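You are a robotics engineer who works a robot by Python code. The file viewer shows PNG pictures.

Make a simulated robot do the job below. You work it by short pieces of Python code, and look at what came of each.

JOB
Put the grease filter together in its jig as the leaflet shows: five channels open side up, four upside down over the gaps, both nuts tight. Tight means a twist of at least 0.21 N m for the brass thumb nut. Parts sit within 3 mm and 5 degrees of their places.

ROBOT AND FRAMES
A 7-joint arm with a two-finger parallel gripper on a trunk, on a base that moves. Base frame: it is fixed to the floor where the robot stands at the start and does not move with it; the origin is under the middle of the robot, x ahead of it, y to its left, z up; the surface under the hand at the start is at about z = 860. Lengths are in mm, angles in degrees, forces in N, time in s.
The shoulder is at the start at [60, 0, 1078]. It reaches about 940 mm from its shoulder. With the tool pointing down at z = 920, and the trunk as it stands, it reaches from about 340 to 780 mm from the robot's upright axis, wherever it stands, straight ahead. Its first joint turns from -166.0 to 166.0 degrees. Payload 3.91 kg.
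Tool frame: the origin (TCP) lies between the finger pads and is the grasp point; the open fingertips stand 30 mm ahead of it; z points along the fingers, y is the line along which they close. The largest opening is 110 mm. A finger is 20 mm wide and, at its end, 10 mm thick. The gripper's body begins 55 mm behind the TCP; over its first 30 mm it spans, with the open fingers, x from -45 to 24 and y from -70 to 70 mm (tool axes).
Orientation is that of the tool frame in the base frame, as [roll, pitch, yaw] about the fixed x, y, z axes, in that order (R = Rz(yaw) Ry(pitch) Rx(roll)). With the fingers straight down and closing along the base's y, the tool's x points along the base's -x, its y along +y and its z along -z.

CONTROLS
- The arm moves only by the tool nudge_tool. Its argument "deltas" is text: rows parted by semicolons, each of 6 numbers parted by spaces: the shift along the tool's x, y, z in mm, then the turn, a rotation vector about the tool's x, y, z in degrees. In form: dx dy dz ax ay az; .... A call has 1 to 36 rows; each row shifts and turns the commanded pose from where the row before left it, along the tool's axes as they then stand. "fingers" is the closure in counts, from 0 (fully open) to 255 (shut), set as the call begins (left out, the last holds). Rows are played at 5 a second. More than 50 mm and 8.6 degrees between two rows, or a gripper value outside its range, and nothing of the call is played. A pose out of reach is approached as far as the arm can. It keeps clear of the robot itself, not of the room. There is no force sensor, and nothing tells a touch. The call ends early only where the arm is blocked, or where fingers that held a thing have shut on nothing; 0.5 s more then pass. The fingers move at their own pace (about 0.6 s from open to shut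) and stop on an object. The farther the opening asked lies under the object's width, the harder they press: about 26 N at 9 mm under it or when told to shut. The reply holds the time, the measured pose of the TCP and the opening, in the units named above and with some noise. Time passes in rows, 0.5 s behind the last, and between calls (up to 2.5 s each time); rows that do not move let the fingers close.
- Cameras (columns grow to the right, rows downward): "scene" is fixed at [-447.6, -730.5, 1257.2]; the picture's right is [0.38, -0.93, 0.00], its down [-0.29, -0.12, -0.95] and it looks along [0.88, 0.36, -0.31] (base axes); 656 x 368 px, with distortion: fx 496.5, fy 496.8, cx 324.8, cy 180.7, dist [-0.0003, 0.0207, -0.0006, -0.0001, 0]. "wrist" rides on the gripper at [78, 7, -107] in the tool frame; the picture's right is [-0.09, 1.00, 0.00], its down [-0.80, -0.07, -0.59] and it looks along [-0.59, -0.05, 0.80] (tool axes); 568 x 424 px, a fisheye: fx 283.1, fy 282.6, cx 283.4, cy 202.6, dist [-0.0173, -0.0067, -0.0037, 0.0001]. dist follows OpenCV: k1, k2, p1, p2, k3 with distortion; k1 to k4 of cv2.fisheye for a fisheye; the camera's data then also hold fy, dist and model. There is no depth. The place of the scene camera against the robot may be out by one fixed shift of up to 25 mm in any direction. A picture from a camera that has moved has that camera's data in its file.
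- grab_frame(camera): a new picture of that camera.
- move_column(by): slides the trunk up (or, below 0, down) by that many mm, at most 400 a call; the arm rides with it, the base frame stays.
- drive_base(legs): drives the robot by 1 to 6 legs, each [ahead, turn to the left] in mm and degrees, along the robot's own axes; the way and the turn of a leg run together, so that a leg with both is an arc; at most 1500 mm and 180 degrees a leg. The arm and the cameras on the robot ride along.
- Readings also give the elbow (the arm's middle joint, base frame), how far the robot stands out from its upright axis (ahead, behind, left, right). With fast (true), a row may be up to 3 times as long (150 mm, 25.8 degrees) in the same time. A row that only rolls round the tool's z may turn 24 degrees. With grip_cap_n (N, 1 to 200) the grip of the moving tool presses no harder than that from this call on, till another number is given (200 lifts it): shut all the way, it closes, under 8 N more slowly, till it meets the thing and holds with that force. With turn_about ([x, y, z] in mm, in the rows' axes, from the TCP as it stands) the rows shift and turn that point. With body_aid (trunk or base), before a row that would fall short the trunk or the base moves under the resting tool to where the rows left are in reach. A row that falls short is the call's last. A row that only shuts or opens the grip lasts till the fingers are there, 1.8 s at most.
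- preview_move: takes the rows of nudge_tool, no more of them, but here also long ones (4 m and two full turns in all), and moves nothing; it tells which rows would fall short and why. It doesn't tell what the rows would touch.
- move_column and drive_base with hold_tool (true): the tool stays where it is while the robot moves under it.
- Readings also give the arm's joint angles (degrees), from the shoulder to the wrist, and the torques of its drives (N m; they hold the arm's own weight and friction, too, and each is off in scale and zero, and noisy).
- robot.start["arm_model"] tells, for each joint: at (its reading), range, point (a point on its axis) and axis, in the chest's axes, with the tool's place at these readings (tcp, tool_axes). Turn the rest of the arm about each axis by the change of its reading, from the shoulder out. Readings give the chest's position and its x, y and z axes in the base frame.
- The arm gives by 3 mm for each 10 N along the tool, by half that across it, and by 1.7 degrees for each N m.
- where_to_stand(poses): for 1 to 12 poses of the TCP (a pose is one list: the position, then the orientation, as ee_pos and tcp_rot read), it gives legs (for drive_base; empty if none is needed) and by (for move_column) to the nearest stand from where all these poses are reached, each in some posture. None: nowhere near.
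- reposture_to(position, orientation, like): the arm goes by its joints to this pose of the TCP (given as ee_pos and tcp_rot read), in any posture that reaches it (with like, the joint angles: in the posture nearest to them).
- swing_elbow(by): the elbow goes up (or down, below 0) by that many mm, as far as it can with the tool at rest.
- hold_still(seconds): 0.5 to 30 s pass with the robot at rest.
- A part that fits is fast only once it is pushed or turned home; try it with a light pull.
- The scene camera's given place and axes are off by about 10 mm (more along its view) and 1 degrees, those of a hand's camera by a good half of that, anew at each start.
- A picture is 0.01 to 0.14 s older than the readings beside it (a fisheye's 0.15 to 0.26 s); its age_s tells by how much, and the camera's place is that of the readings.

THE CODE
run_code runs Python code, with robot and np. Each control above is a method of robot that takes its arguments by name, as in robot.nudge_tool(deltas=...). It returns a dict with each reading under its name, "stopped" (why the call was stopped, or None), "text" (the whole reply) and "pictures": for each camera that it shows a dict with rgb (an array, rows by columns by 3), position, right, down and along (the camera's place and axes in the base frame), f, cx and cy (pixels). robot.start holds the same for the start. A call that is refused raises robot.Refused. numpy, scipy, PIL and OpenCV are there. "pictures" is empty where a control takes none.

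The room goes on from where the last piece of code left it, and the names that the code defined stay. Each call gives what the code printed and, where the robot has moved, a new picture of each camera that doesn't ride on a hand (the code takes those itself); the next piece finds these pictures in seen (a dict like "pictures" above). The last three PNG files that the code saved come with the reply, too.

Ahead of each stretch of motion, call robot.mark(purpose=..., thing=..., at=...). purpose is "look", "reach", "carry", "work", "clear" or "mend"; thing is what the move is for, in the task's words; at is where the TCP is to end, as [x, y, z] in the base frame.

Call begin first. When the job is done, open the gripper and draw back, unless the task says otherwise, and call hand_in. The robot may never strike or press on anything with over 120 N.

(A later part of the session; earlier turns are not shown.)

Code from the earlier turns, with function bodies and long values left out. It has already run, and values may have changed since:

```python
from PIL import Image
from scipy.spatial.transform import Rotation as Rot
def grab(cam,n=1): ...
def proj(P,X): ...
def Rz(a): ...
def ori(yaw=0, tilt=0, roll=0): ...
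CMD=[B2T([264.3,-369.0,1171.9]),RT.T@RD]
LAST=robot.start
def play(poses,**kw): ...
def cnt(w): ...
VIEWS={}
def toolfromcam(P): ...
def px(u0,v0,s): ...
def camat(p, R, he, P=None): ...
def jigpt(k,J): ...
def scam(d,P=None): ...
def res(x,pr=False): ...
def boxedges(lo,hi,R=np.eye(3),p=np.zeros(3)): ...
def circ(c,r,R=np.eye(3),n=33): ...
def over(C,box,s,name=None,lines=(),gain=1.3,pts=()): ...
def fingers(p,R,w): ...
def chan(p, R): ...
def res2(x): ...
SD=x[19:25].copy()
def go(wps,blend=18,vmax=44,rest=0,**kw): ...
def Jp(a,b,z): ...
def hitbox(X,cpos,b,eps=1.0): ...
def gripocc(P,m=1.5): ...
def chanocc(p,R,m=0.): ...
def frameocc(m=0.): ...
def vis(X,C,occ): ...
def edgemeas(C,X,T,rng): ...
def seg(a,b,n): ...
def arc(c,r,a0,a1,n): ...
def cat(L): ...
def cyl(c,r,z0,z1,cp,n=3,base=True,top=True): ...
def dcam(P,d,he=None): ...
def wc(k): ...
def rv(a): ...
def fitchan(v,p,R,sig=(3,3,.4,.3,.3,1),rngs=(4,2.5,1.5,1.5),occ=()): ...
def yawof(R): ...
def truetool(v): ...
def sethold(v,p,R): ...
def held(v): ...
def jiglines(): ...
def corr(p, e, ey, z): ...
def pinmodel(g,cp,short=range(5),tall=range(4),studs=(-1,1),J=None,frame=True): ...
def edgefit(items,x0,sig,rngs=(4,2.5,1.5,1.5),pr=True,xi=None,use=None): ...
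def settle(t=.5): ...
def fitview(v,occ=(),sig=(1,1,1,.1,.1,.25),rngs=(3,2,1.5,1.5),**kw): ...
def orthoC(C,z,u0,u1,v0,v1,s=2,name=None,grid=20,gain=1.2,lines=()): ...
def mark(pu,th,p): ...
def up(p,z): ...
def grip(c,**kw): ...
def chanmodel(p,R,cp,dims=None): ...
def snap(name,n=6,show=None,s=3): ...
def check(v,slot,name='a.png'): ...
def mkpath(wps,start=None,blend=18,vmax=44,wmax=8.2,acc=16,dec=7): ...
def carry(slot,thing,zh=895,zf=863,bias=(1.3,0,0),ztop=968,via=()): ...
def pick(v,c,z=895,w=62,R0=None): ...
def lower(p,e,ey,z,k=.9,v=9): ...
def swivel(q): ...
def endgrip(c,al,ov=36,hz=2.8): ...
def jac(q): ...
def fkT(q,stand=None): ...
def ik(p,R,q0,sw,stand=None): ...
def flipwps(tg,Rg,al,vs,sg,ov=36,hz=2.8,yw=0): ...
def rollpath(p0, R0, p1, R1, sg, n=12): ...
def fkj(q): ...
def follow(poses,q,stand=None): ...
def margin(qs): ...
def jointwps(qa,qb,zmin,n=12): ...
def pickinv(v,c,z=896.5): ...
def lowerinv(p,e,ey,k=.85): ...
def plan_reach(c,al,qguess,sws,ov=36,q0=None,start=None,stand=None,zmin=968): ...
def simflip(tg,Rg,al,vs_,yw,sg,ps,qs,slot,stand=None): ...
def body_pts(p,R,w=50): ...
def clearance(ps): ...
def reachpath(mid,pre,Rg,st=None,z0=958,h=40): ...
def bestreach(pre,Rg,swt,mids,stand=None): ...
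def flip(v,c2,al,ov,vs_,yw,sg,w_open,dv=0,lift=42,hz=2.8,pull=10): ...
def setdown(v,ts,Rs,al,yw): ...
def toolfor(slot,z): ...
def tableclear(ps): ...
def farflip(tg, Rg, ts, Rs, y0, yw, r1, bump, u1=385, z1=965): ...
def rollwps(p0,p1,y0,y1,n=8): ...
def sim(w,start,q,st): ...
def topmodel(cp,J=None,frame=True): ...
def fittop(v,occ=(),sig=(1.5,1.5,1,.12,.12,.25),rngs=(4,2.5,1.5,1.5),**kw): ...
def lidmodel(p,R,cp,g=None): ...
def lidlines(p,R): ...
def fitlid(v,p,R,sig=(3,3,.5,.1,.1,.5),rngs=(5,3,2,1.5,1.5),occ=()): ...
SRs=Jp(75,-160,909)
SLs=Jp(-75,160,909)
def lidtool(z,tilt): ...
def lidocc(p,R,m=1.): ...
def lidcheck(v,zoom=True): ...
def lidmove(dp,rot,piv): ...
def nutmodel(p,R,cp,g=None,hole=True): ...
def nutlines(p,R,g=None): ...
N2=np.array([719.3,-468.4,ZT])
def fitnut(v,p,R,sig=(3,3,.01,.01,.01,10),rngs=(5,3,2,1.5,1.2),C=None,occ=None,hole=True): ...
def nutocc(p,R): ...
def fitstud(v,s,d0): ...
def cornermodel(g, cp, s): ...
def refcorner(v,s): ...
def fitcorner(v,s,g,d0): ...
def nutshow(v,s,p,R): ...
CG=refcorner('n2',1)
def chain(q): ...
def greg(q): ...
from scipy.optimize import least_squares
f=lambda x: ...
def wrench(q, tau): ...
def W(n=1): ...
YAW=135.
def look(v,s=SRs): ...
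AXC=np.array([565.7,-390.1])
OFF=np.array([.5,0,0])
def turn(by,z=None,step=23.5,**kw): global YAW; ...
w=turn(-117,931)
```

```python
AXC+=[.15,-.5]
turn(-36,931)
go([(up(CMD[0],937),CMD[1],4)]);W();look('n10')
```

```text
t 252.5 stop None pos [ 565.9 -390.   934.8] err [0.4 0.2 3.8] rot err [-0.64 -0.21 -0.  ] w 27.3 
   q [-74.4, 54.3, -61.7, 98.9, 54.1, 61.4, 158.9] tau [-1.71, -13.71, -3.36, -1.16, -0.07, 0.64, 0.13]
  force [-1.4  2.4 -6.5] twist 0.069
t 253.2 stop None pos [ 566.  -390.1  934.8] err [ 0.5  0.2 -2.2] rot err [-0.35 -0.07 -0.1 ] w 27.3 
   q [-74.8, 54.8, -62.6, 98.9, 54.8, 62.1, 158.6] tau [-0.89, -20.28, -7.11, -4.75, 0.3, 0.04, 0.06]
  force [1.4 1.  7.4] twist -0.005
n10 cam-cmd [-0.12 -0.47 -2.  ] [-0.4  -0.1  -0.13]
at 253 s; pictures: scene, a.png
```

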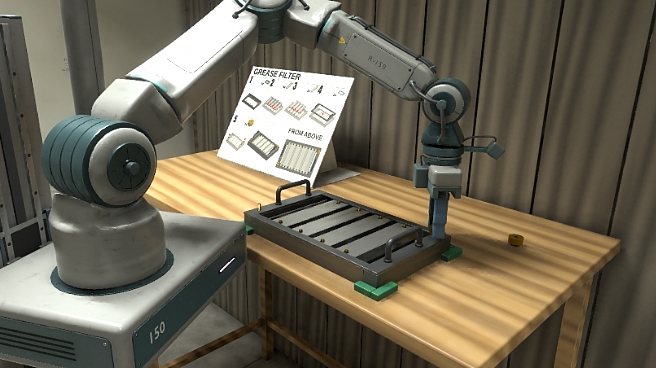

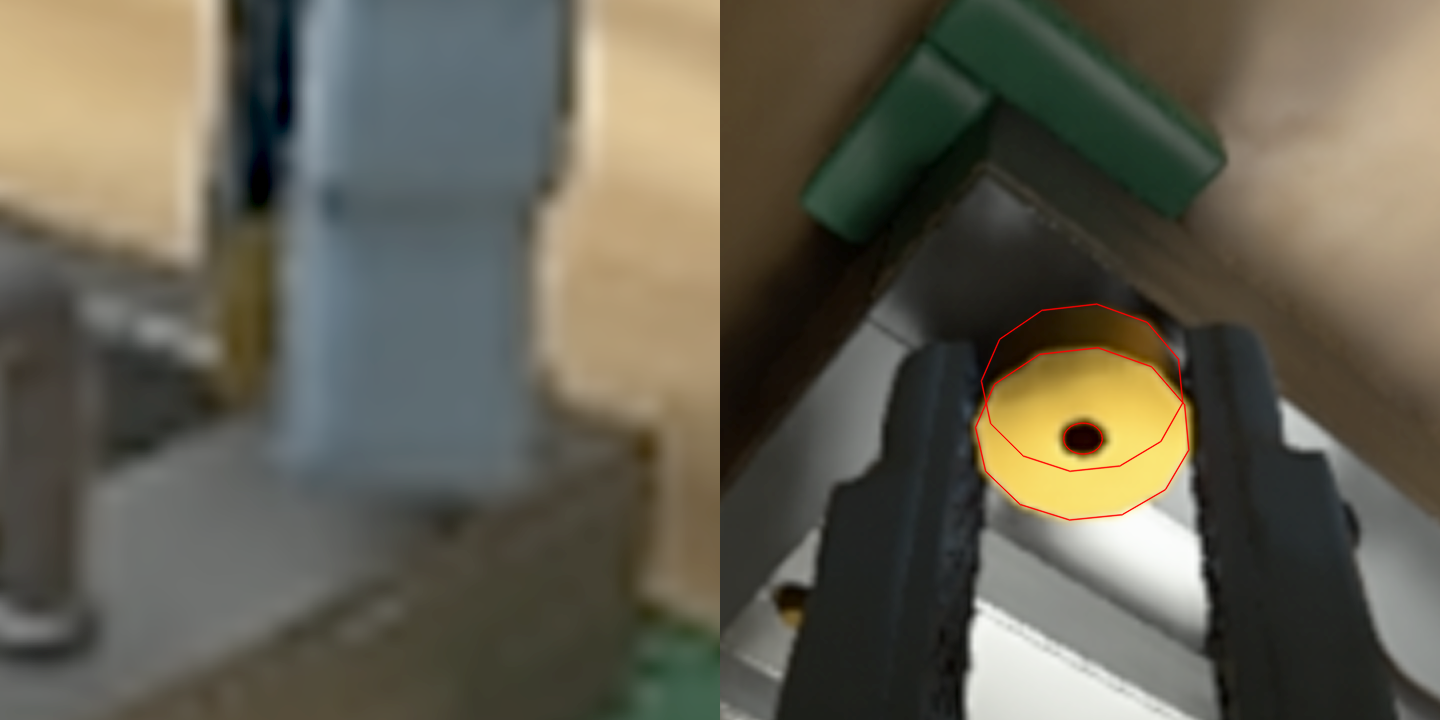

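```python
def rewind(by,z,cap=13):
    global YAW
    n=int(np.ceil(abs(by)/23.5));c=np.r_[AXC,z]
    ps=[(c-ori(YAW)@OFF,ori(YAW))]*2+[(c-ori(YAW+by*(i+1)/n)@OFF,ori(YAW+by*(i+1)/n)) for i in range(n)]
    play(ps,fingers=cnt(37));YAW+=by
AXC+=[0,-.2]
rewind(360,933.5);look('n11')
```

```text
t 257.3 stop None pos [ 565.8 -389.4  933.2] err [ 0.3  1.  -0.3] rot err [-0.07 -0.07  0.4 ] w 36.9 
   q [-18.7, 38.3, 21.1, 98.6, -18.1, 46.5, -147.3] tau [-0.53, -17.25, 1.85, -4.18, 0.0, -0.05, 0.1]
n11 cam-cmd [-0.31  1.58 -1.07] [-0.23  0.08  0.45]
at 257 s; pictures: scene, a.png
```

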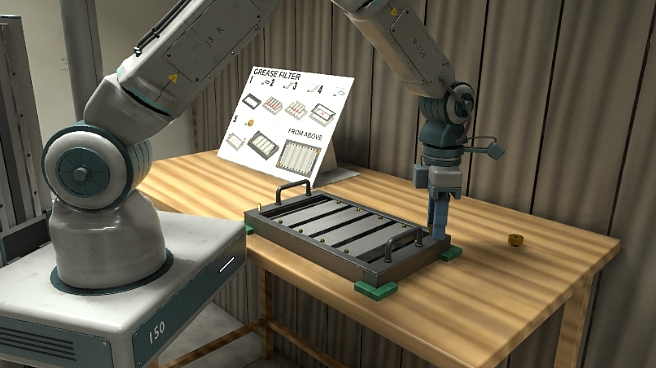

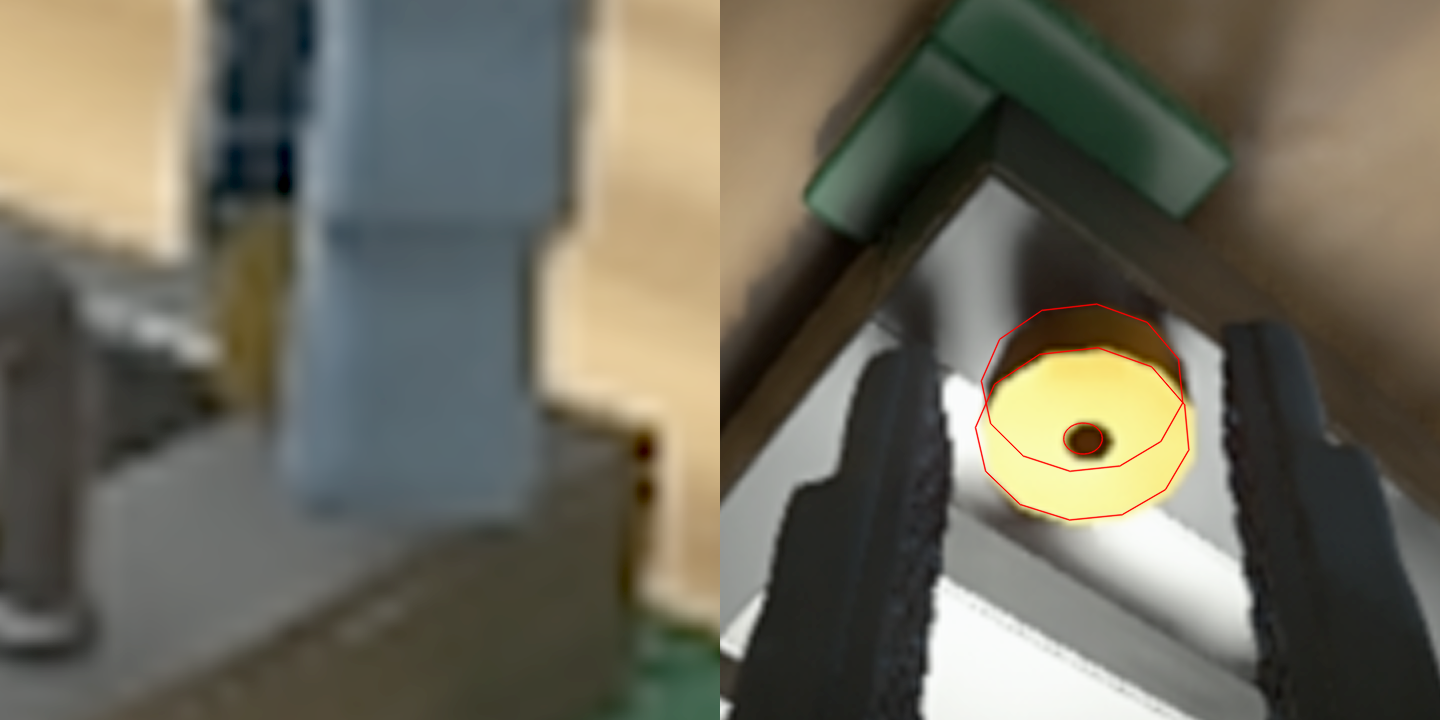

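```python
grip(255,grip_cap_n=13);W()
w=turn(-180,932.6)
if w[3]<.15: turn(-180,932.1)
look('n12')
```

```text
t 258.3 stop None pos [ 566.  -389.4  932. ] err [ 0.5  1.  -1.5] rot err [ 0.    0.28 -0.2 ] w 27.3 
   q [-18.8, 38.4, 20.9, 98.5, -18.0, 46.6, -146.9] tau [-2.1, -18.32, 2.85, -4.88, 0.12, -0.36, 0.1]
  force [1.9 1.3 1.3] twist 0.021
t 260.3 stop None pos [ 566.5 -391.1  932.8] err [0.3 0.1 0.2] rot err [-0.42 -0.14 -0.2 ] w 27.3 
   q [-51.2, 38.8, -23.7, 98.6, 19.9, 46.4, 3.4] tau [-1.97, -17.01, -1.22, -3.69, 0.18, 0.58, 0.05]
  force [-0.7  2.4  0.1] twist -0.014
t 262.3 stop None pos [ 563.6 -389.7  932.3] err [-1.9  0.8  0.2] rot err [-0.21 -0.21 -0.  ] w 27.3 
   q [-74.5, 55.0, -62.2, 98.8, 55.0, 62.1, 158.4] tau [-0.82, -16.33, -4.27, -3.0, 0.05, 0.07, 0.08]
  force [ 0.8  0.8 -2.5] twist 0.003
n12 cam-cmd [-0.25  1.4   0.86] [-0.15 -0.21  0.04]
at 262 s; pictures: scene, a.png
```

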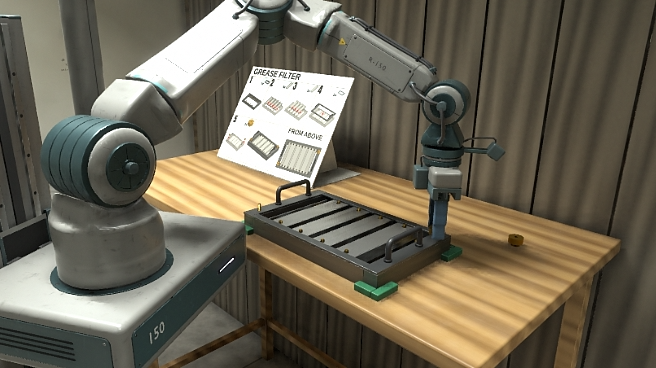

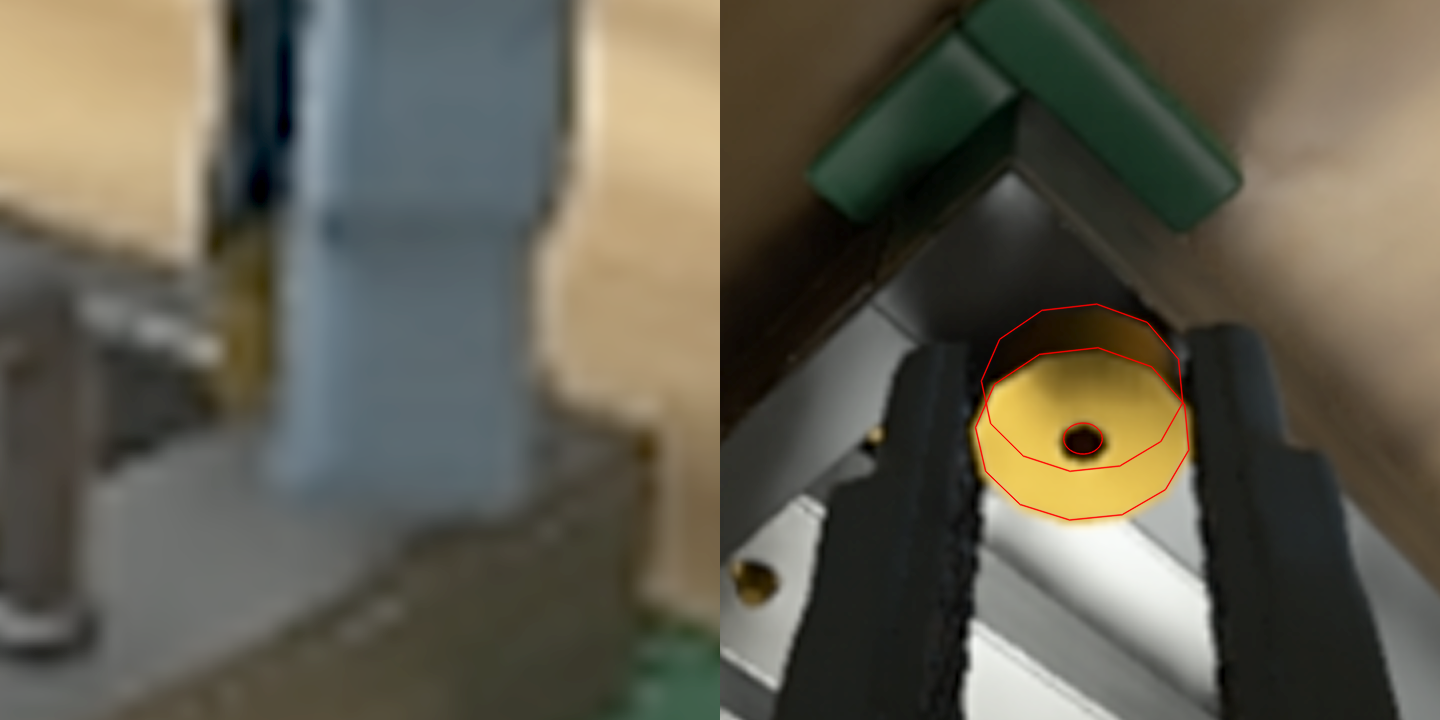

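```python
AXC+=[0,-.25]
rewind(360,932.3);grip(255);look('n13')
w=turn(-180,931.6)
if w[3]<.12: turn(-180,931.1)
ims=[]
for v in('n7','n11','n13'):
    S=VIEWS[v]['S'];q=proj(S,SRs+[0,0,-2]).round();b=(q[0]-14,q[1]-14,q[0]+14,q[1]+14);ims.append(over(S,b,20,None,[],1.6))
Image.fromarray(np.hstack(ims)).save('b.png')
for v in('n7','n10','n11','n13'):
    fitcorner(v,1,CG,VIEWS['n2']['d'][:3]);C=wc(v);q=proj(C,held(v)[0]+[0,0,16]).round().astype(int);g=C['rgb'][q[1]-9:q[1]+10,q[0]-9:q[0]+10].astype(float).mean(2);m=np.clip(np.median(g)*.8-g,0,None);yy,xx=np.mgrid[-9:10,-9:10]
    c=q+[(m*xx).sum()/m.sum(),(m*yy).sum()/m.sum()];r=least_squares(lambda z:proj(C,np.r_[SRs[:2]+[.7,-.3],z])-c,[917.]);print(v,c.round(2),r.x.round(2),r.fun.round(2))
```

```text
t 266.6 stop None pos [ 563.2 -389.8  932. ] err [-2.3  0.8 -0.3] rot err [-0.21 -0.07  0.4 ] w 37.4 
   q [-18.7, 38.3, 20.9, 98.8, -18.0, 46.0, -147.5] tau [0.56, -17.47, 1.78, -3.78, -0.18, -0.08, 0.1]
t 267.7 stop None pos [ 563.4 -389.8  931.8] err [-2.1  0.9 -0.5] rot err [-0.21 -0.21  0.2 ] w 27.3 
   q [-18.7, 38.4, 20.8, 98.8, -18.0, 46.0, -147.3] tau [1.57, -17.67, 1.27, -3.65, -0.36, 0.17, 0.04]
n13 cam-cmd [-0.69  1.13  0.5 ] [-0.15 -0.05  0.3 ]
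t 269.8 stop None pos [ 567.  -390.7  931. ] err [ 0.8  0.7 -0.6] rot err [-0.28 -0.14 -0.3 ] w 27.3 
   q [-50.7, 38.9, -23.2, 98.6, 19.9, 46.3, 3.4] tau [1.5, -16.72, -2.47, -3.84, -0.35, 0.09, 0.07]
  force [-1.2 -1.4 -0.9] twist 0.017
t 272.2 stop None pos [ 564.3 -390.3  931.1] err [-1.2  0.4  0. ] rot err [-0.21 -0.07 -0.2 ] w 27.3 
   q [-74.2, 55.0, -61.8, 98.6, 54.7, 61.9, 158.8] tau [0.14, -16.93, -5.39, -4.05, 0.21, -0.5, 0.08]
  force [ 2.4 -1.3 -1.1] twist 0.003
  n [76] med px 0.18
  view corr [-1.34  0.39  1.11]
n7 [284.4  198.43] [916.94] [-0.09  0.  ]
  n [73] med px 0.19
  view corr [-2.49 -0.72  0.93]
n10 [284.28 199.03] [916.3] [-0.69  0.  ]
  n [57] med px 0.19
  view corr [-1.99 -0.36  1.02]
n11 [285.8  199.95] [915.59] [-0.24  0.  ]
  n [76] med px 0.18
  view corr [-1.48 -0.73  1.03]
n13 [284.44 201.01] [915.27] [-0.43  0.  ]
at 272 s; pictures: scene, a.png, b.png
```

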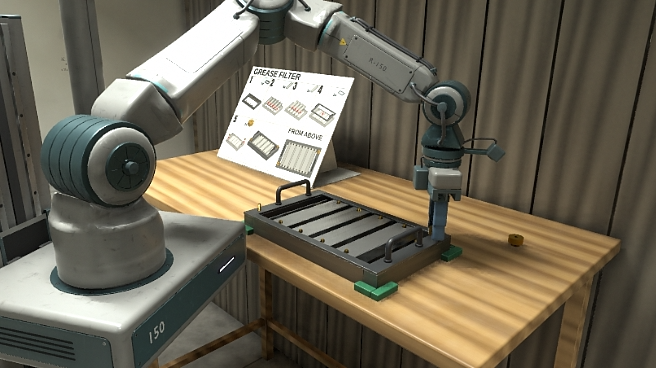

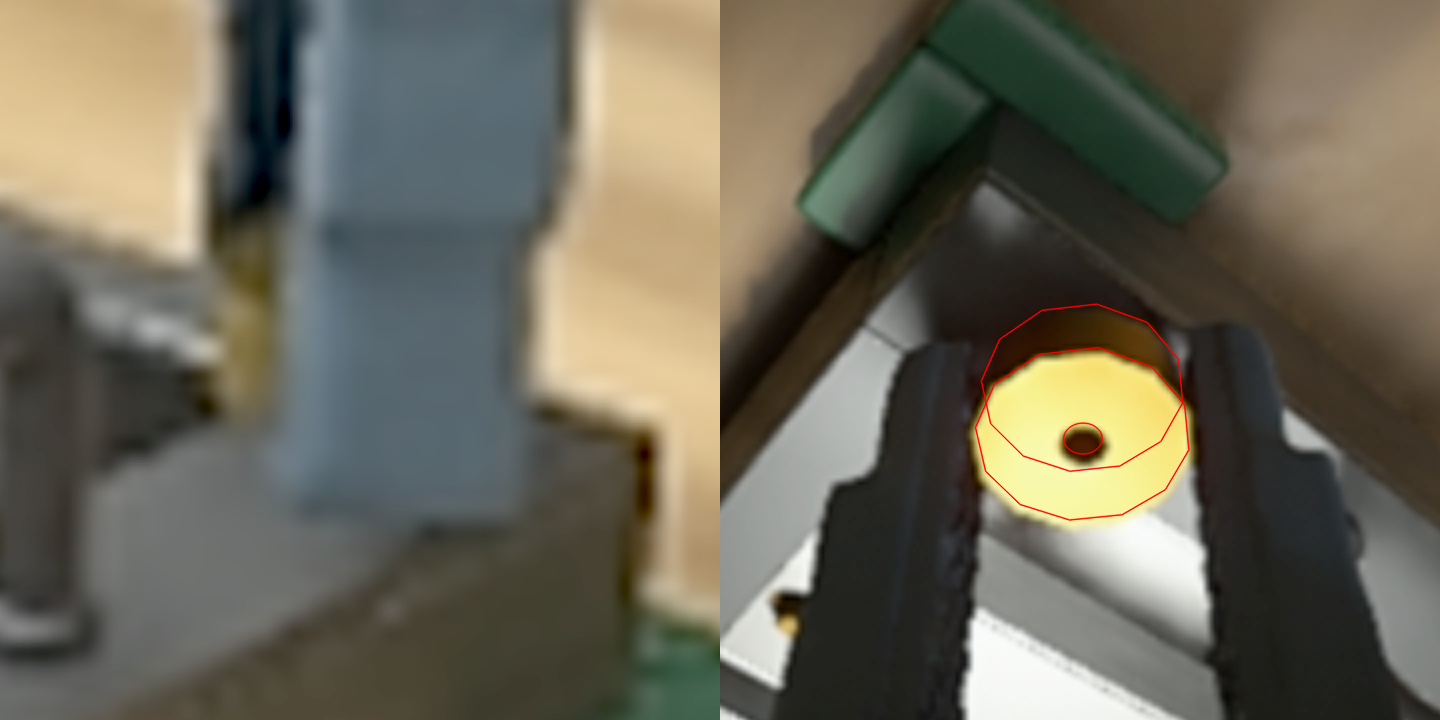

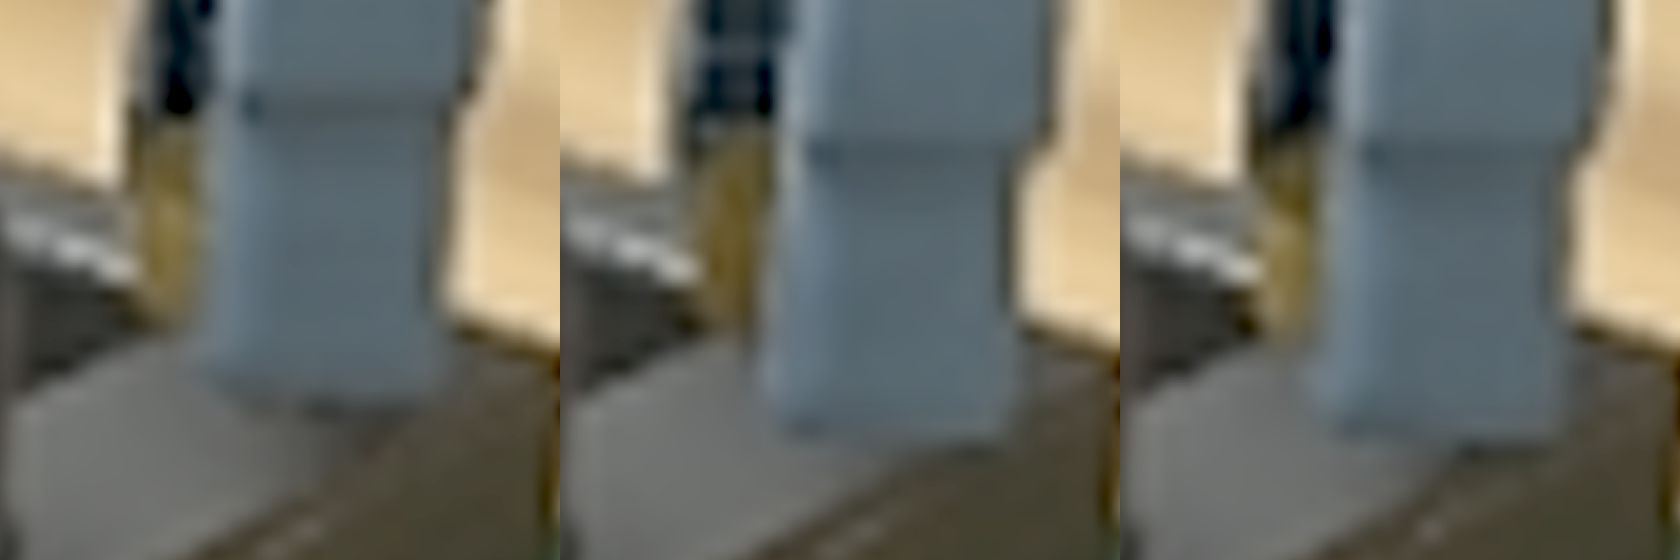

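```python
AXC+=[0,.1];TOT=1080
def cycle(z,parts=(180,180),lim=.11):
    global TOT
    rewind(sum(parts),z);grip(255);a=0
    for b in parts:
        a+=b;w=turn(-b,z-.1-a/360);TOT+=b
        if w[3]>lim or LAST['width']>27.7: print('twist felt at',TOT);return True
    return False
for z in(931.6,930.6):
    if cycle(z): break
look('n14')
```

```text
t 276.5 stop None pos [ 564.8 -390.5  930.8] err [-0.7  0.1 -0.8] rot err [-0.14 -0.    0.3 ] w 37.1 
   q [-19.0, 38.6, 20.5, 98.6, -18.0, 45.9, -147.4] tau [-0.36, -17.69, 1.53, -4.13, -0.05, -0.04, 0.12]
t 277.3 stop None pos [ 564.7 -390.6  930.7] err [-0.7 -0.  -0.9] rot err [-0.28  0.14 -0.  ] w 27.5 
   q [-19.2, 38.6, 20.3, 98.6, -17.9, 45.9, -147.0] tau [-0.22, -17.63, 1.94, -3.94, -0.02, -0.13, 0.08]
t 279.4 stop None pos [ 565.4 -391.   930.2] err [-0.8  0.3 -0.8] rot err [ 0.    0.14 -0.2 ] w 27.5 
   q [-51.0, 39.3, -23.8, 98.3, 20.4, 46.9, 3.0] tau [-0.06, -18.42, -1.68, -5.61, 0.02, -0.57, 0.02]
  force [ 2.7 -1.1  0.9] twist -0.05
t 281.3 stop None pos [ 565.1 -390.6  930. ] err [-0.4  0.  -0.5] rot err [-0.07  0.21 -0.  ] w 27.5 
   q [-74.5, 55.7, -62.6, 98.5, 55.5, 62.7, 158.2] tau [-0.01, -17.44, -5.32, -3.34, -0.04, -0.23, 0.1]
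  force [ 0.9 -0.4 -0.4] twist 0.023
t 285.6 stop None pos [ 565.8 -391.3  929.6] err [ 0.3 -0.7 -1. ] rot err [-0.35  0.07  0.2 ] w 37.0 
   q [-19.7, 38.6, 19.6, 98.6, -17.4, 45.8, -147.9] tau [-0.65, -17.32, 1.77, -4.45, -0.02, 0.01, 0.11]
t 286.4 stop None pos [ 566.2 -391.   929.4] err [ 0.7 -0.4 -1.2] rot err [-0.28  0.14 -0.1 ] w 27.2 
   q [-19.7, 38.6, 19.5, 98.6, -17.2, 45.8, -147.6] tau [1.83, -18.35, 1.4, -4.39, -0.22, 0.19, 0.04]
t 288.6 stop None pos [ 566.6 -392.1  928.8] err [ 0.4 -0.8 -1.2] rot err [-0.21 -0.21 -0.2 ] w 25.5 
   q [-52.1, 39.7, -25.3, 98.6, 21.9, 46.4, 1.8] tau [-0.13, -17.3, -1.11, -3.17, -0.05, 0.48, -0.01]
  force [-1.3  1.6 -0.5] twist -0.068
t 290.9 stop None pos [ 565.7 -389.2  928.3] err [ 0.2  1.4 -1.2] rot err [-0.21 -0.07 -0.4 ] w 25.6 
   q [-74.6, 55.9, -62.6, 98.9, 56.1, 62.1, 158.1] tau [-0.48, -17.16, -4.81, -2.69, 0.07, 0.09, -0.01]
  force [ 0.4  0.8 -1.2] twist -0.068
n14 cam-cmd [-0.34  1.11 -0.65] [-0.14 -0.13 -0.33]
at 291 s; pictures: scene, a.png
```

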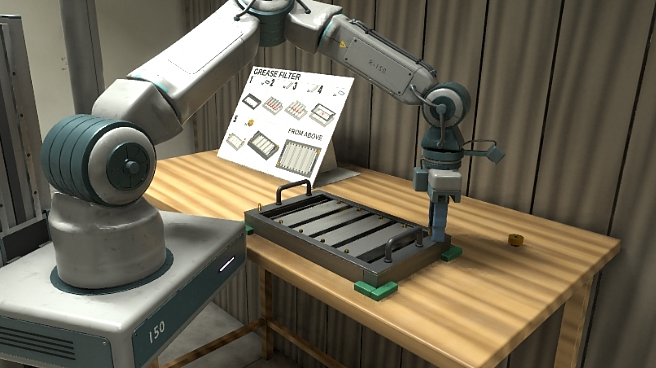

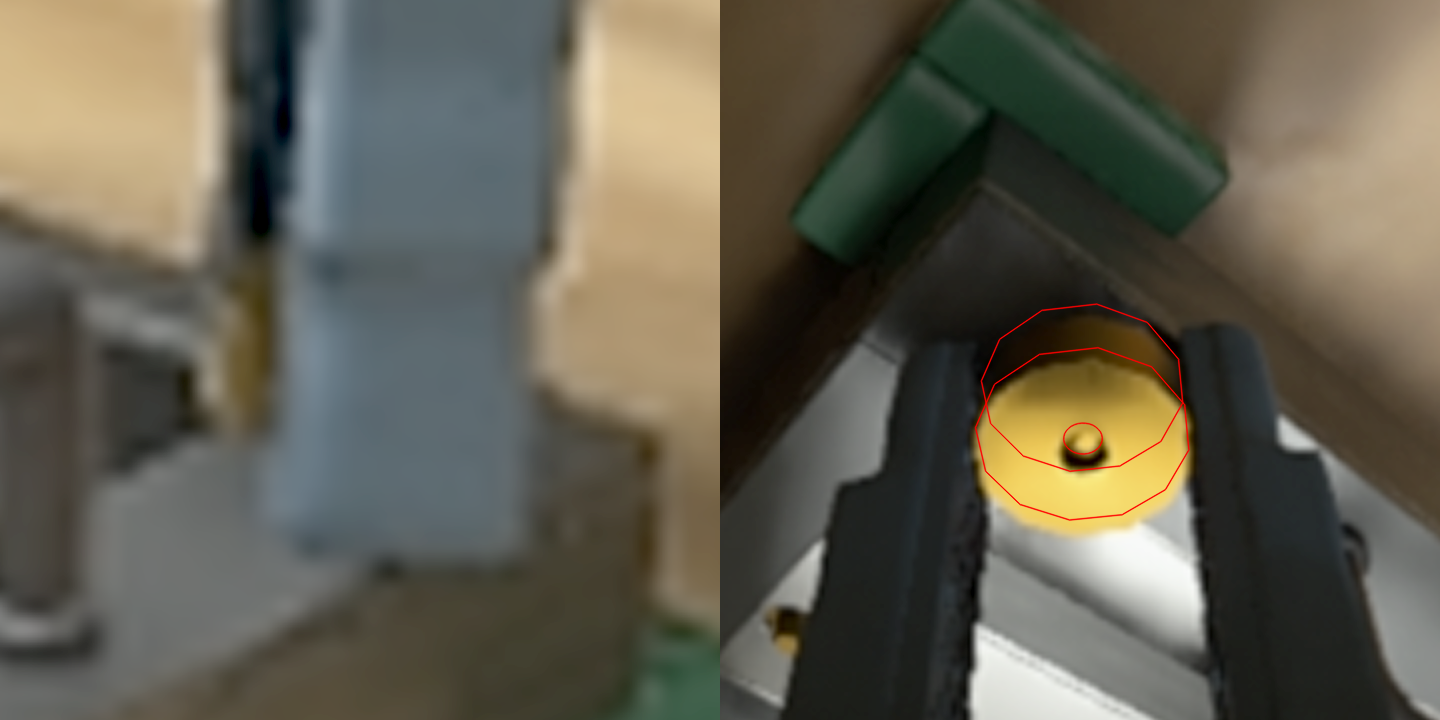

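```python
look('n15');fitcorner('n15',1,CG,VIEWS['n2']['d'][:3])
ims=[]
for v in('n13','n15'):
    p,R=held(v);p=np.r_[SRs[:2]+[.7,-.3],899 if v=='n13' else 897]
    for a in(0,10,20): pp,RR=fitnut(v,p,Rz(a)@R,sig=(.3,.3,2,.01,.01,15),rngs=(3,2,1.5,1.2,1.2),hole=False)
    print(v,'tool yaw ref',Rot.from_matrix(R).as_euler('xyz',degrees=True).round(1))
    C=wc(v);ims.append(np.vstack([over(C,(244,155,324,235),10,None,[],1.3),orthoC(C,pp[2]+16,pp[0]-20,pp[0]+20,pp[1]-20,pp[1]+20,20,None,grid=0)[:800,:800]]))
Image.fromarray(np.hstack(ims)).save('b.png')
```

```text
n15 cam-cmd [-0.34  1.11 -0.65] [-0.14 -0.13 -0.33]
  n [67] med px 0.18
  view corr [-2.53 -1.24  1.05]
  n [67] med px 0.43
  nut [ 564.75 -392.22  900.19] [  0.22   0.17 165.43] x [ 0.41 -1.03  1.19  0.    0.   -2.37]
  n [56] med px 0.51
  nut [ 564.54 -392.07  899.82] [  0.22   0.17 167.31] x [  0.2   -0.88   0.82   0.     0.   -10.49]
  n [59] med px 0.42
  nut [ 564.76 -392.16  900.18] [   0.22    0.17 -163.73] x [ 0.41 -0.97  1.18  0.    0.    8.46]
n13 tool yaw ref [  0.2   0.2 167.8]
  n [50] med px 0.31
  nut [ 564.58 -391.78  898.02] [  0.22   0.15 169.45] x [ 0.24 -0.6   1.02  0.    0.    2.05]
  n [54] med px 0.32
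  nut [ 564.69 -392.05  898.35] [  0.22   0.15 170.5 ] x [ 0.35 -0.86  1.35  0.    0.   -6.89]
  n [58] med px 0.52
  nut [ 564.41 -391.49  897.65] [   0.22    0.15 -176.61] x [ 0.07 -0.3   0.65  0.    0.   -4.  ]
n15 tool yaw ref [  0.2   0.1 167.4]
at 291 s; pictures: a.png, b.png
```

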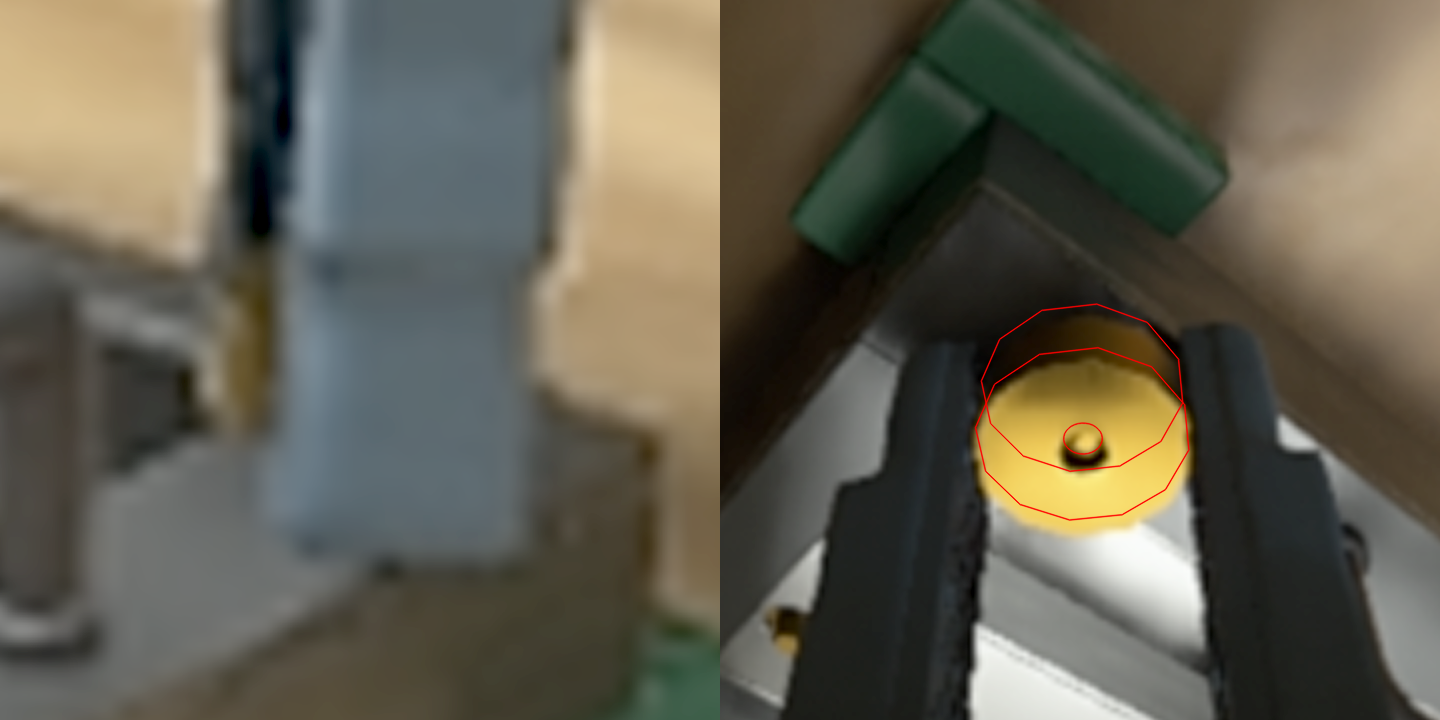

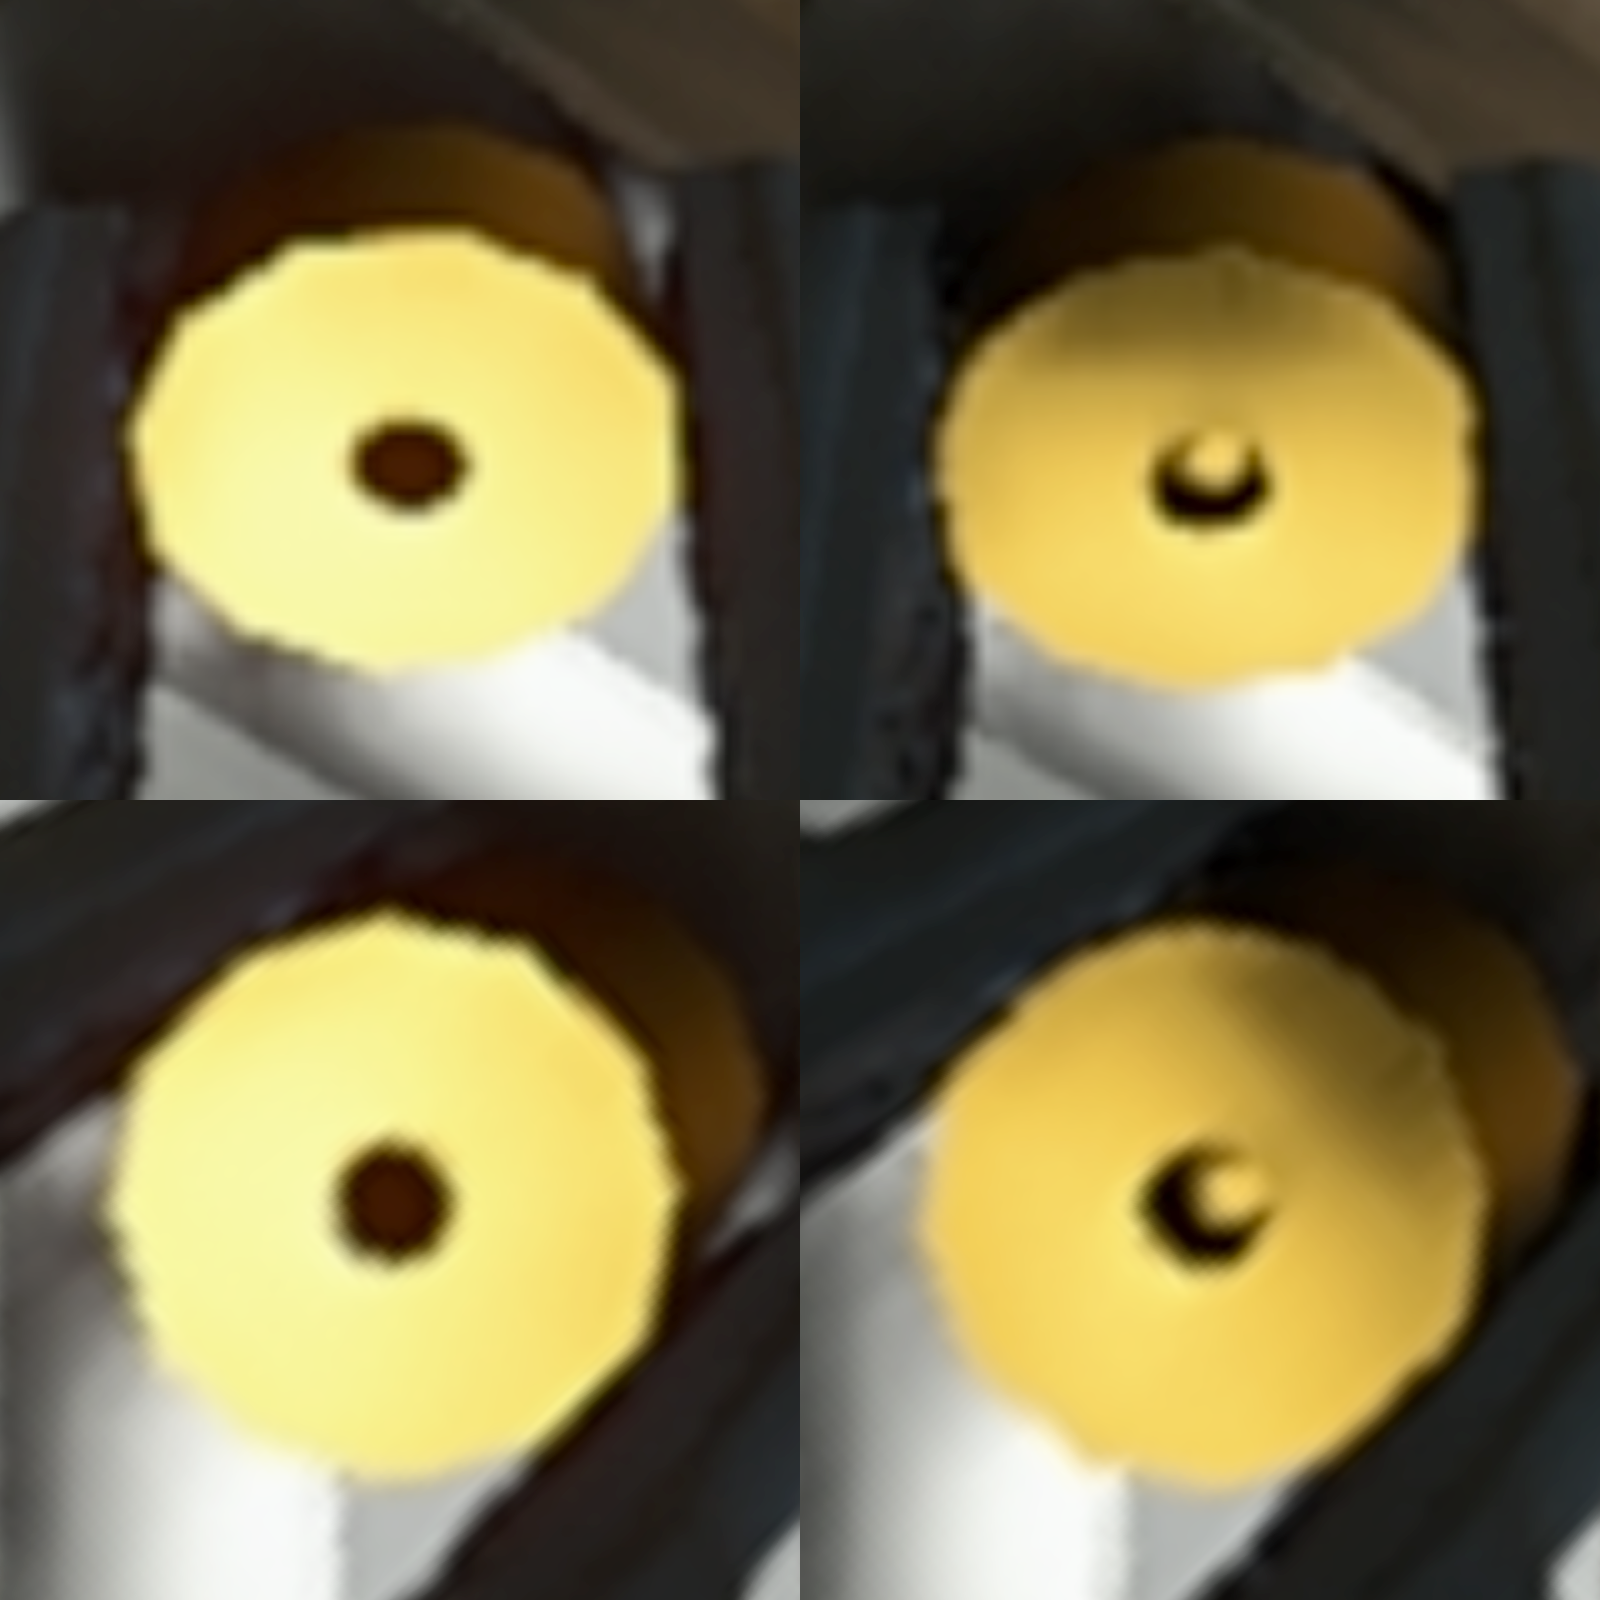

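```python
turn(-3,step=.6);settle();W()
```

```text
t 292.2 stop None pos [ 566.  -389.4  928.2] err [ 0.5  1.1 -1.3] rot err [-0.36 -0.05  0.2 ] w 25.5 
   q [-74.7, 56.2, -62.9, 98.8, 56.3, 62.4, 160.4] tau [-1.1, -16.64, -5.29, -2.8, 0.28, 0.14, 0.2]
  force [ 0.7  1.  -0.9] twist 0.138
t 292.7 stop None pos [ 565.9 -389.5  928.2] err [ 0.4  1.1 -1.3] rot err [-0.36 -0.05  0.1 ] w 25.5 
   q [-74.7, 56.2, -62.9, 98.8, 56.3, 62.4, 160.5] tau [-1.0, -16.41, -5.29, -3.02, -0.06, 0.28, 0.2]
  force [-0.1  1.2 -0.4] twist 0.12
at 293 s; pictures: scene
```

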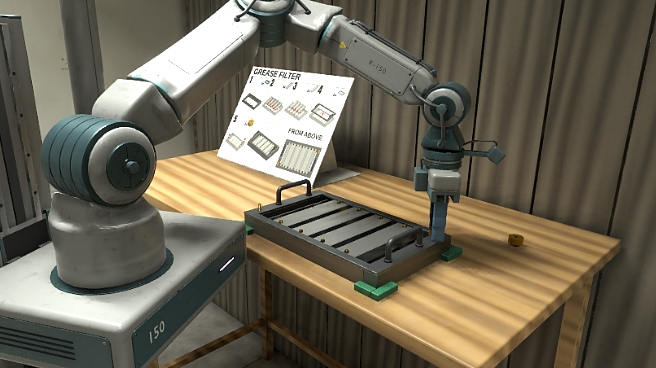

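```python
snap('n16',n=12)
grip(255,grip_cap_n=200);W();snap('n17',n=12)
turn(-3,step=.6);settle();W();snap('n18',n=12)
ims=[]
for v in('n15','n16','n17','n18'):
    fitcorner(v,1,CG,VIEWS['n2']['d'][:3]);C=wc(v);ims.append(np.vstack([over(C,(244,155,324,235),6,None,[],1.3),orthoC(C,pp[2]+16,pp[0]-20,pp[0]+20,pp[1]-20,pp[1]+20,12,None,grid=0)[:480,:480]]))
Image.fromarray(np.hstack(ims)).save('b.png')
```

```text
n16 cam-cmd [-0.79  0.41 -0.04] [-0.29 -0.15  0.07]
t 293.1 stop None pos [ 565.9 -389.5  928.2] err [ 0.4  1.1 -1.3] rot err [-0.43 -0.12  0.1 ] w 25.1 
   q [-74.7, 56.2, -62.9, 98.7, 56.3, 62.4, 160.6] tau [-0.82, -15.93, -4.7, -2.47, -0.01, 0.01, 0.05]
  force [ 0.4  0.4 -3.1] twist -0.018
n17 cam-cmd [-0.8   0.4  -0.04] [-0.3  -0.14  0.06]
t 294.3 stop None pos [ 566.  -389.5  928.2] err [ 0.5  1.  -1.3] rot err [-0.28  0.03  0.9 ] w 25.1 
   q [-74.8, 56.4, -63.1, 98.8, 56.6, 62.6, 162.6] tau [-0.73, -16.25, -4.78, -1.57, 0.02, 0.39, 0.37]
  force [-1.1  1.6 -2.3] twist 0.311
t 294.8 stop None pos [ 565.9 -389.6  928.2] err [ 0.4  1.  -1.3] rot err [-0.23 -0.19  0.6 ] w 25.1 
   q [-74.9, 56.4, -63.2, 98.8, 56.7, 62.5, 162.8] tau [-0.52, -15.19, -5.04, -1.84, -0.31, 0.69, 0.37]
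  force [-2.2  1.9 -2. ] twist 0.297
n18 cam-cmd [-0.47  0.66 -1.73] [-0.37 -0.15  0.61]
  n [68] med px 0.19
  view corr [-2.52 -1.23  1.05]
  n [65] med px 0.16
  view corr [-2.18 -1.32  1.06]
  n [69] med px 0.18
  view corr [-2.04 -1.22  1.02]
  n [58] med px 0.19
  view corr [-2.44 -1.35  0.99]
at 295 s; pictures: scene, b.png
```

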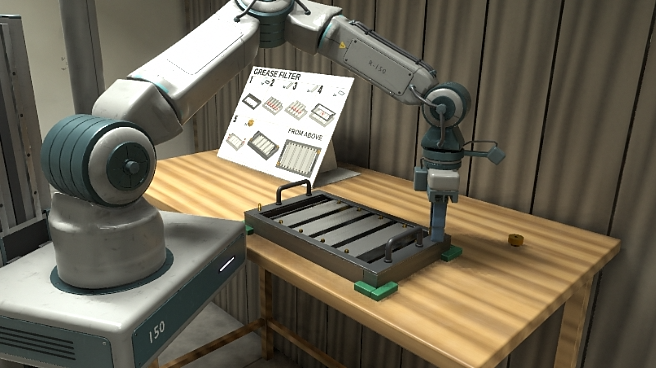

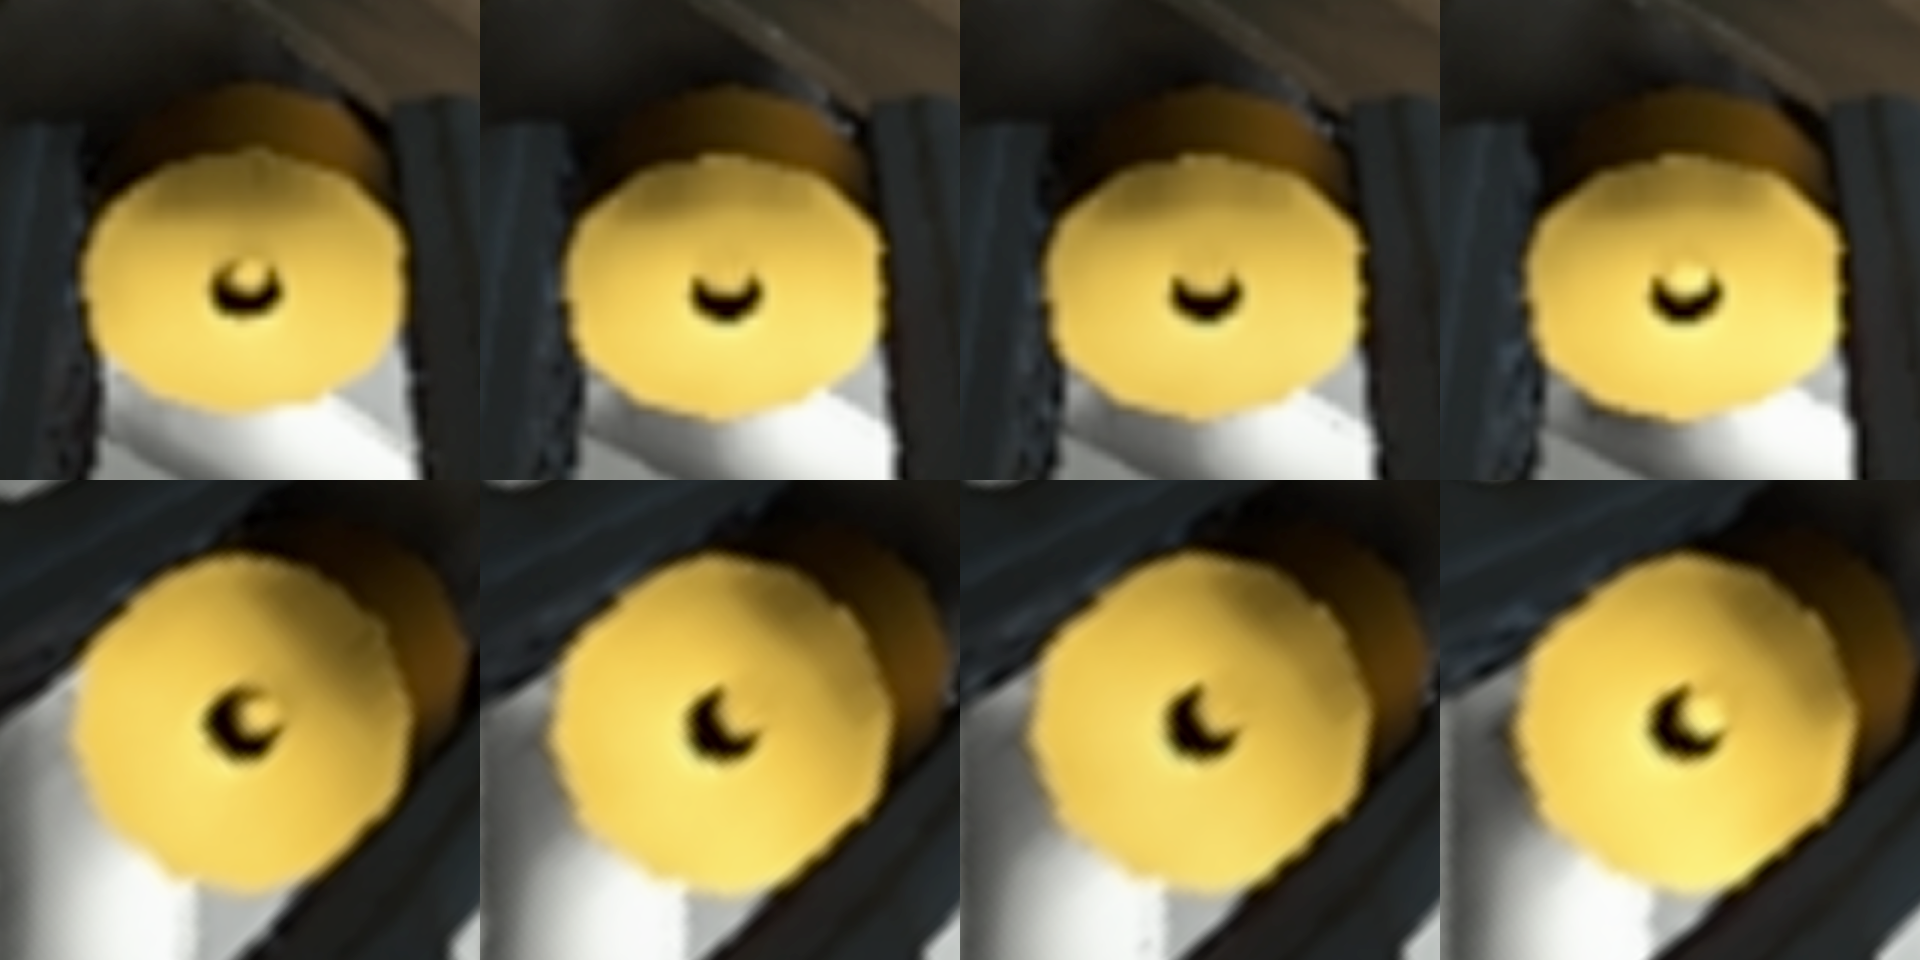

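```python
turn(-1.2,step=.6);settle();W()
q0=LAST['joint angles'];print(YAW)
for Yg in(-95,-65,-35):
    w=[(up(CMD[0],960),ori(YAW+3))]+rollwps(up(CMD[0],970),up(N2,955),YAW+3,Yg)+[(up(N2,894),ori(Yg))]
    ps=mkpath(w,blend=12);Q=follow(ps,q0);print(Yg,len(ps),Q[-1].round(),margin(Q))
    for Y in(135,150,165,180):
        ps2=mkpath([(up(N2,950),ori(Yg+5))]+rollwps(up(N2,990),up(SLs,990),Yg+5,Y)+[(up(SLs,935),ori(Y))],start=ps[-1]);Q2=follow(ps2,Q[-1])
        Q3=follow([(up(SLs,930),ori(Y-a)) for a in np.arange(0,361,22.5)],Q2[-1]);print('  ',Y,len(ps2),Q2[-1].round(),round(swivel(Q2[-1])),Q3[-1].round(),round(swivel(Q3[-1])),margin(Q3))
```

```text
t 295.4 stop None pos [ 565.9 -389.5  928.2] err [ 0.3  1.1 -1.3] rot err [-0.38 -0.17  1.  ] w 25.1 
   q [-75.0, 56.4, -63.3, 99.0, 56.8, 62.5, 163.6] tau [-0.82, -15.54, -4.82, -1.43, 0.1, 0.46, 0.41]
  force [-1.2  1.7 -3. ] twist 0.355
t 295.9 stop None pos [ 565.9 -389.5  928.2] err [ 0.3  1.1 -1.3] rot err [-0.46 -0.23  0.7 ] w 25.1 
   q [-75.0, 56.5, -63.4, 99.0, 56.9, 62.4, 163.8] tau [0.03, -16.17, -4.35, -1.37, 0.12, 0.32, 0.23]
  force [-0.9  1.3 -3.6] twist 0.188
-232.2
-95 22 [-46.  71. -36.  45.  36.  72.  55.] [ 89.  47.  82.  42. 108.  37.   8.]
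   135 34 [ -66.   16.    9.  137.   -6.   28. -115.] 3 [-136.   42.  -74.  137.   60.   48.  183.] -41 [ 28.  76.  73.  10. 104.  67. -11.]
   150 35 [ -63.   16.   12.  137.   -7.   28. -128.] 4 [-135.   40.  -72.  137.   58.   46.  169.] -38 [ 29.  78.  75.  10. 106.  69.   3.]
   165 37 [ -61.   16.   16.  137.   -9.   28. -141.] 4 [-134.   37.  -70.  137.   55.   44.  157.] -35 [ 30.  81.  77.  10. 109.  71.  15.]
   180 39 [ -58.   17.   19.  137.  -11.   28. -155.] 5 [-132.   35.  -68.  137.   53.   42.  144.] -33 [ 32.  83.  79.  10. 111.  73.  18.]
-65 26 [-44.  70. -30.  45.  30.  71.  27.] [ 89.  48.  82.  42. 108.  38.   8.]
   135 30 [ -65.   16.   11.  137.   -6.   28. -114.] 3 [-135.   41.  -74.  137.   59.   47.  183.] -40 [ 29.  77.  73.  10. 105.  68. -11.]
   150 32 [ -62.   16.   14.  137.   -8.   28. -127.] 4 [-134.   39.  -71.  137.   57.   45.  170.] -37 [ 30.  79.  76.  10. 107.  70.   2.]
   165 34 [ -59.   16.   17.  137.  -10.   28. -141.] 5 [-133.   36.  -69.  137.   54.   43.  157.] -34 [ 31.  82.  78.  10. 110.  72.  15.]
   180 35 [ -57.   17.   20.  137.  -12.   28. -154.] 6 [-131.   34.  -67.  137.   52.   41.  145.] -32 [ 33.  84.  80.  10. 112.  74.  19.]
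-35 30 [-42.  69. -24.  45.  24.  70.  -1.] [ 89.  49.  82.  41. 108.  39.   8.]
   135 26 [ -64.   16.   12.  137.   -7.   28. -113.] 3 [-135.   40.  -73.  137.   58.   46.  184.] -38 [ 29.  78.  74.  10. 106.  69. -12.]
   150 28 [ -61.   16.   15.  137.   -9.   28. -127.] 4 [-134.   38.  -70.  137.   56.   44.  171.] -36 [ 30.  80.  77.  10. 108.  71.   1.]
   165 30 [ -58.   17.   18.  137.  -11.   28. -140.] 5 [-132.   35.  -68.  137.   53.   42.  158.] -33 [ 32.  83.  79.  10. 111.  73.  14.]
   180 32 [ -55.   17.   21.  137.  -13.   28. -153.] 6 [-131.   33.  -66.  137.   51.   40.  146.] -30 [ 33.  85.  81.  10. 113.  75.  20.]
at 296 s; pictures: scene
```

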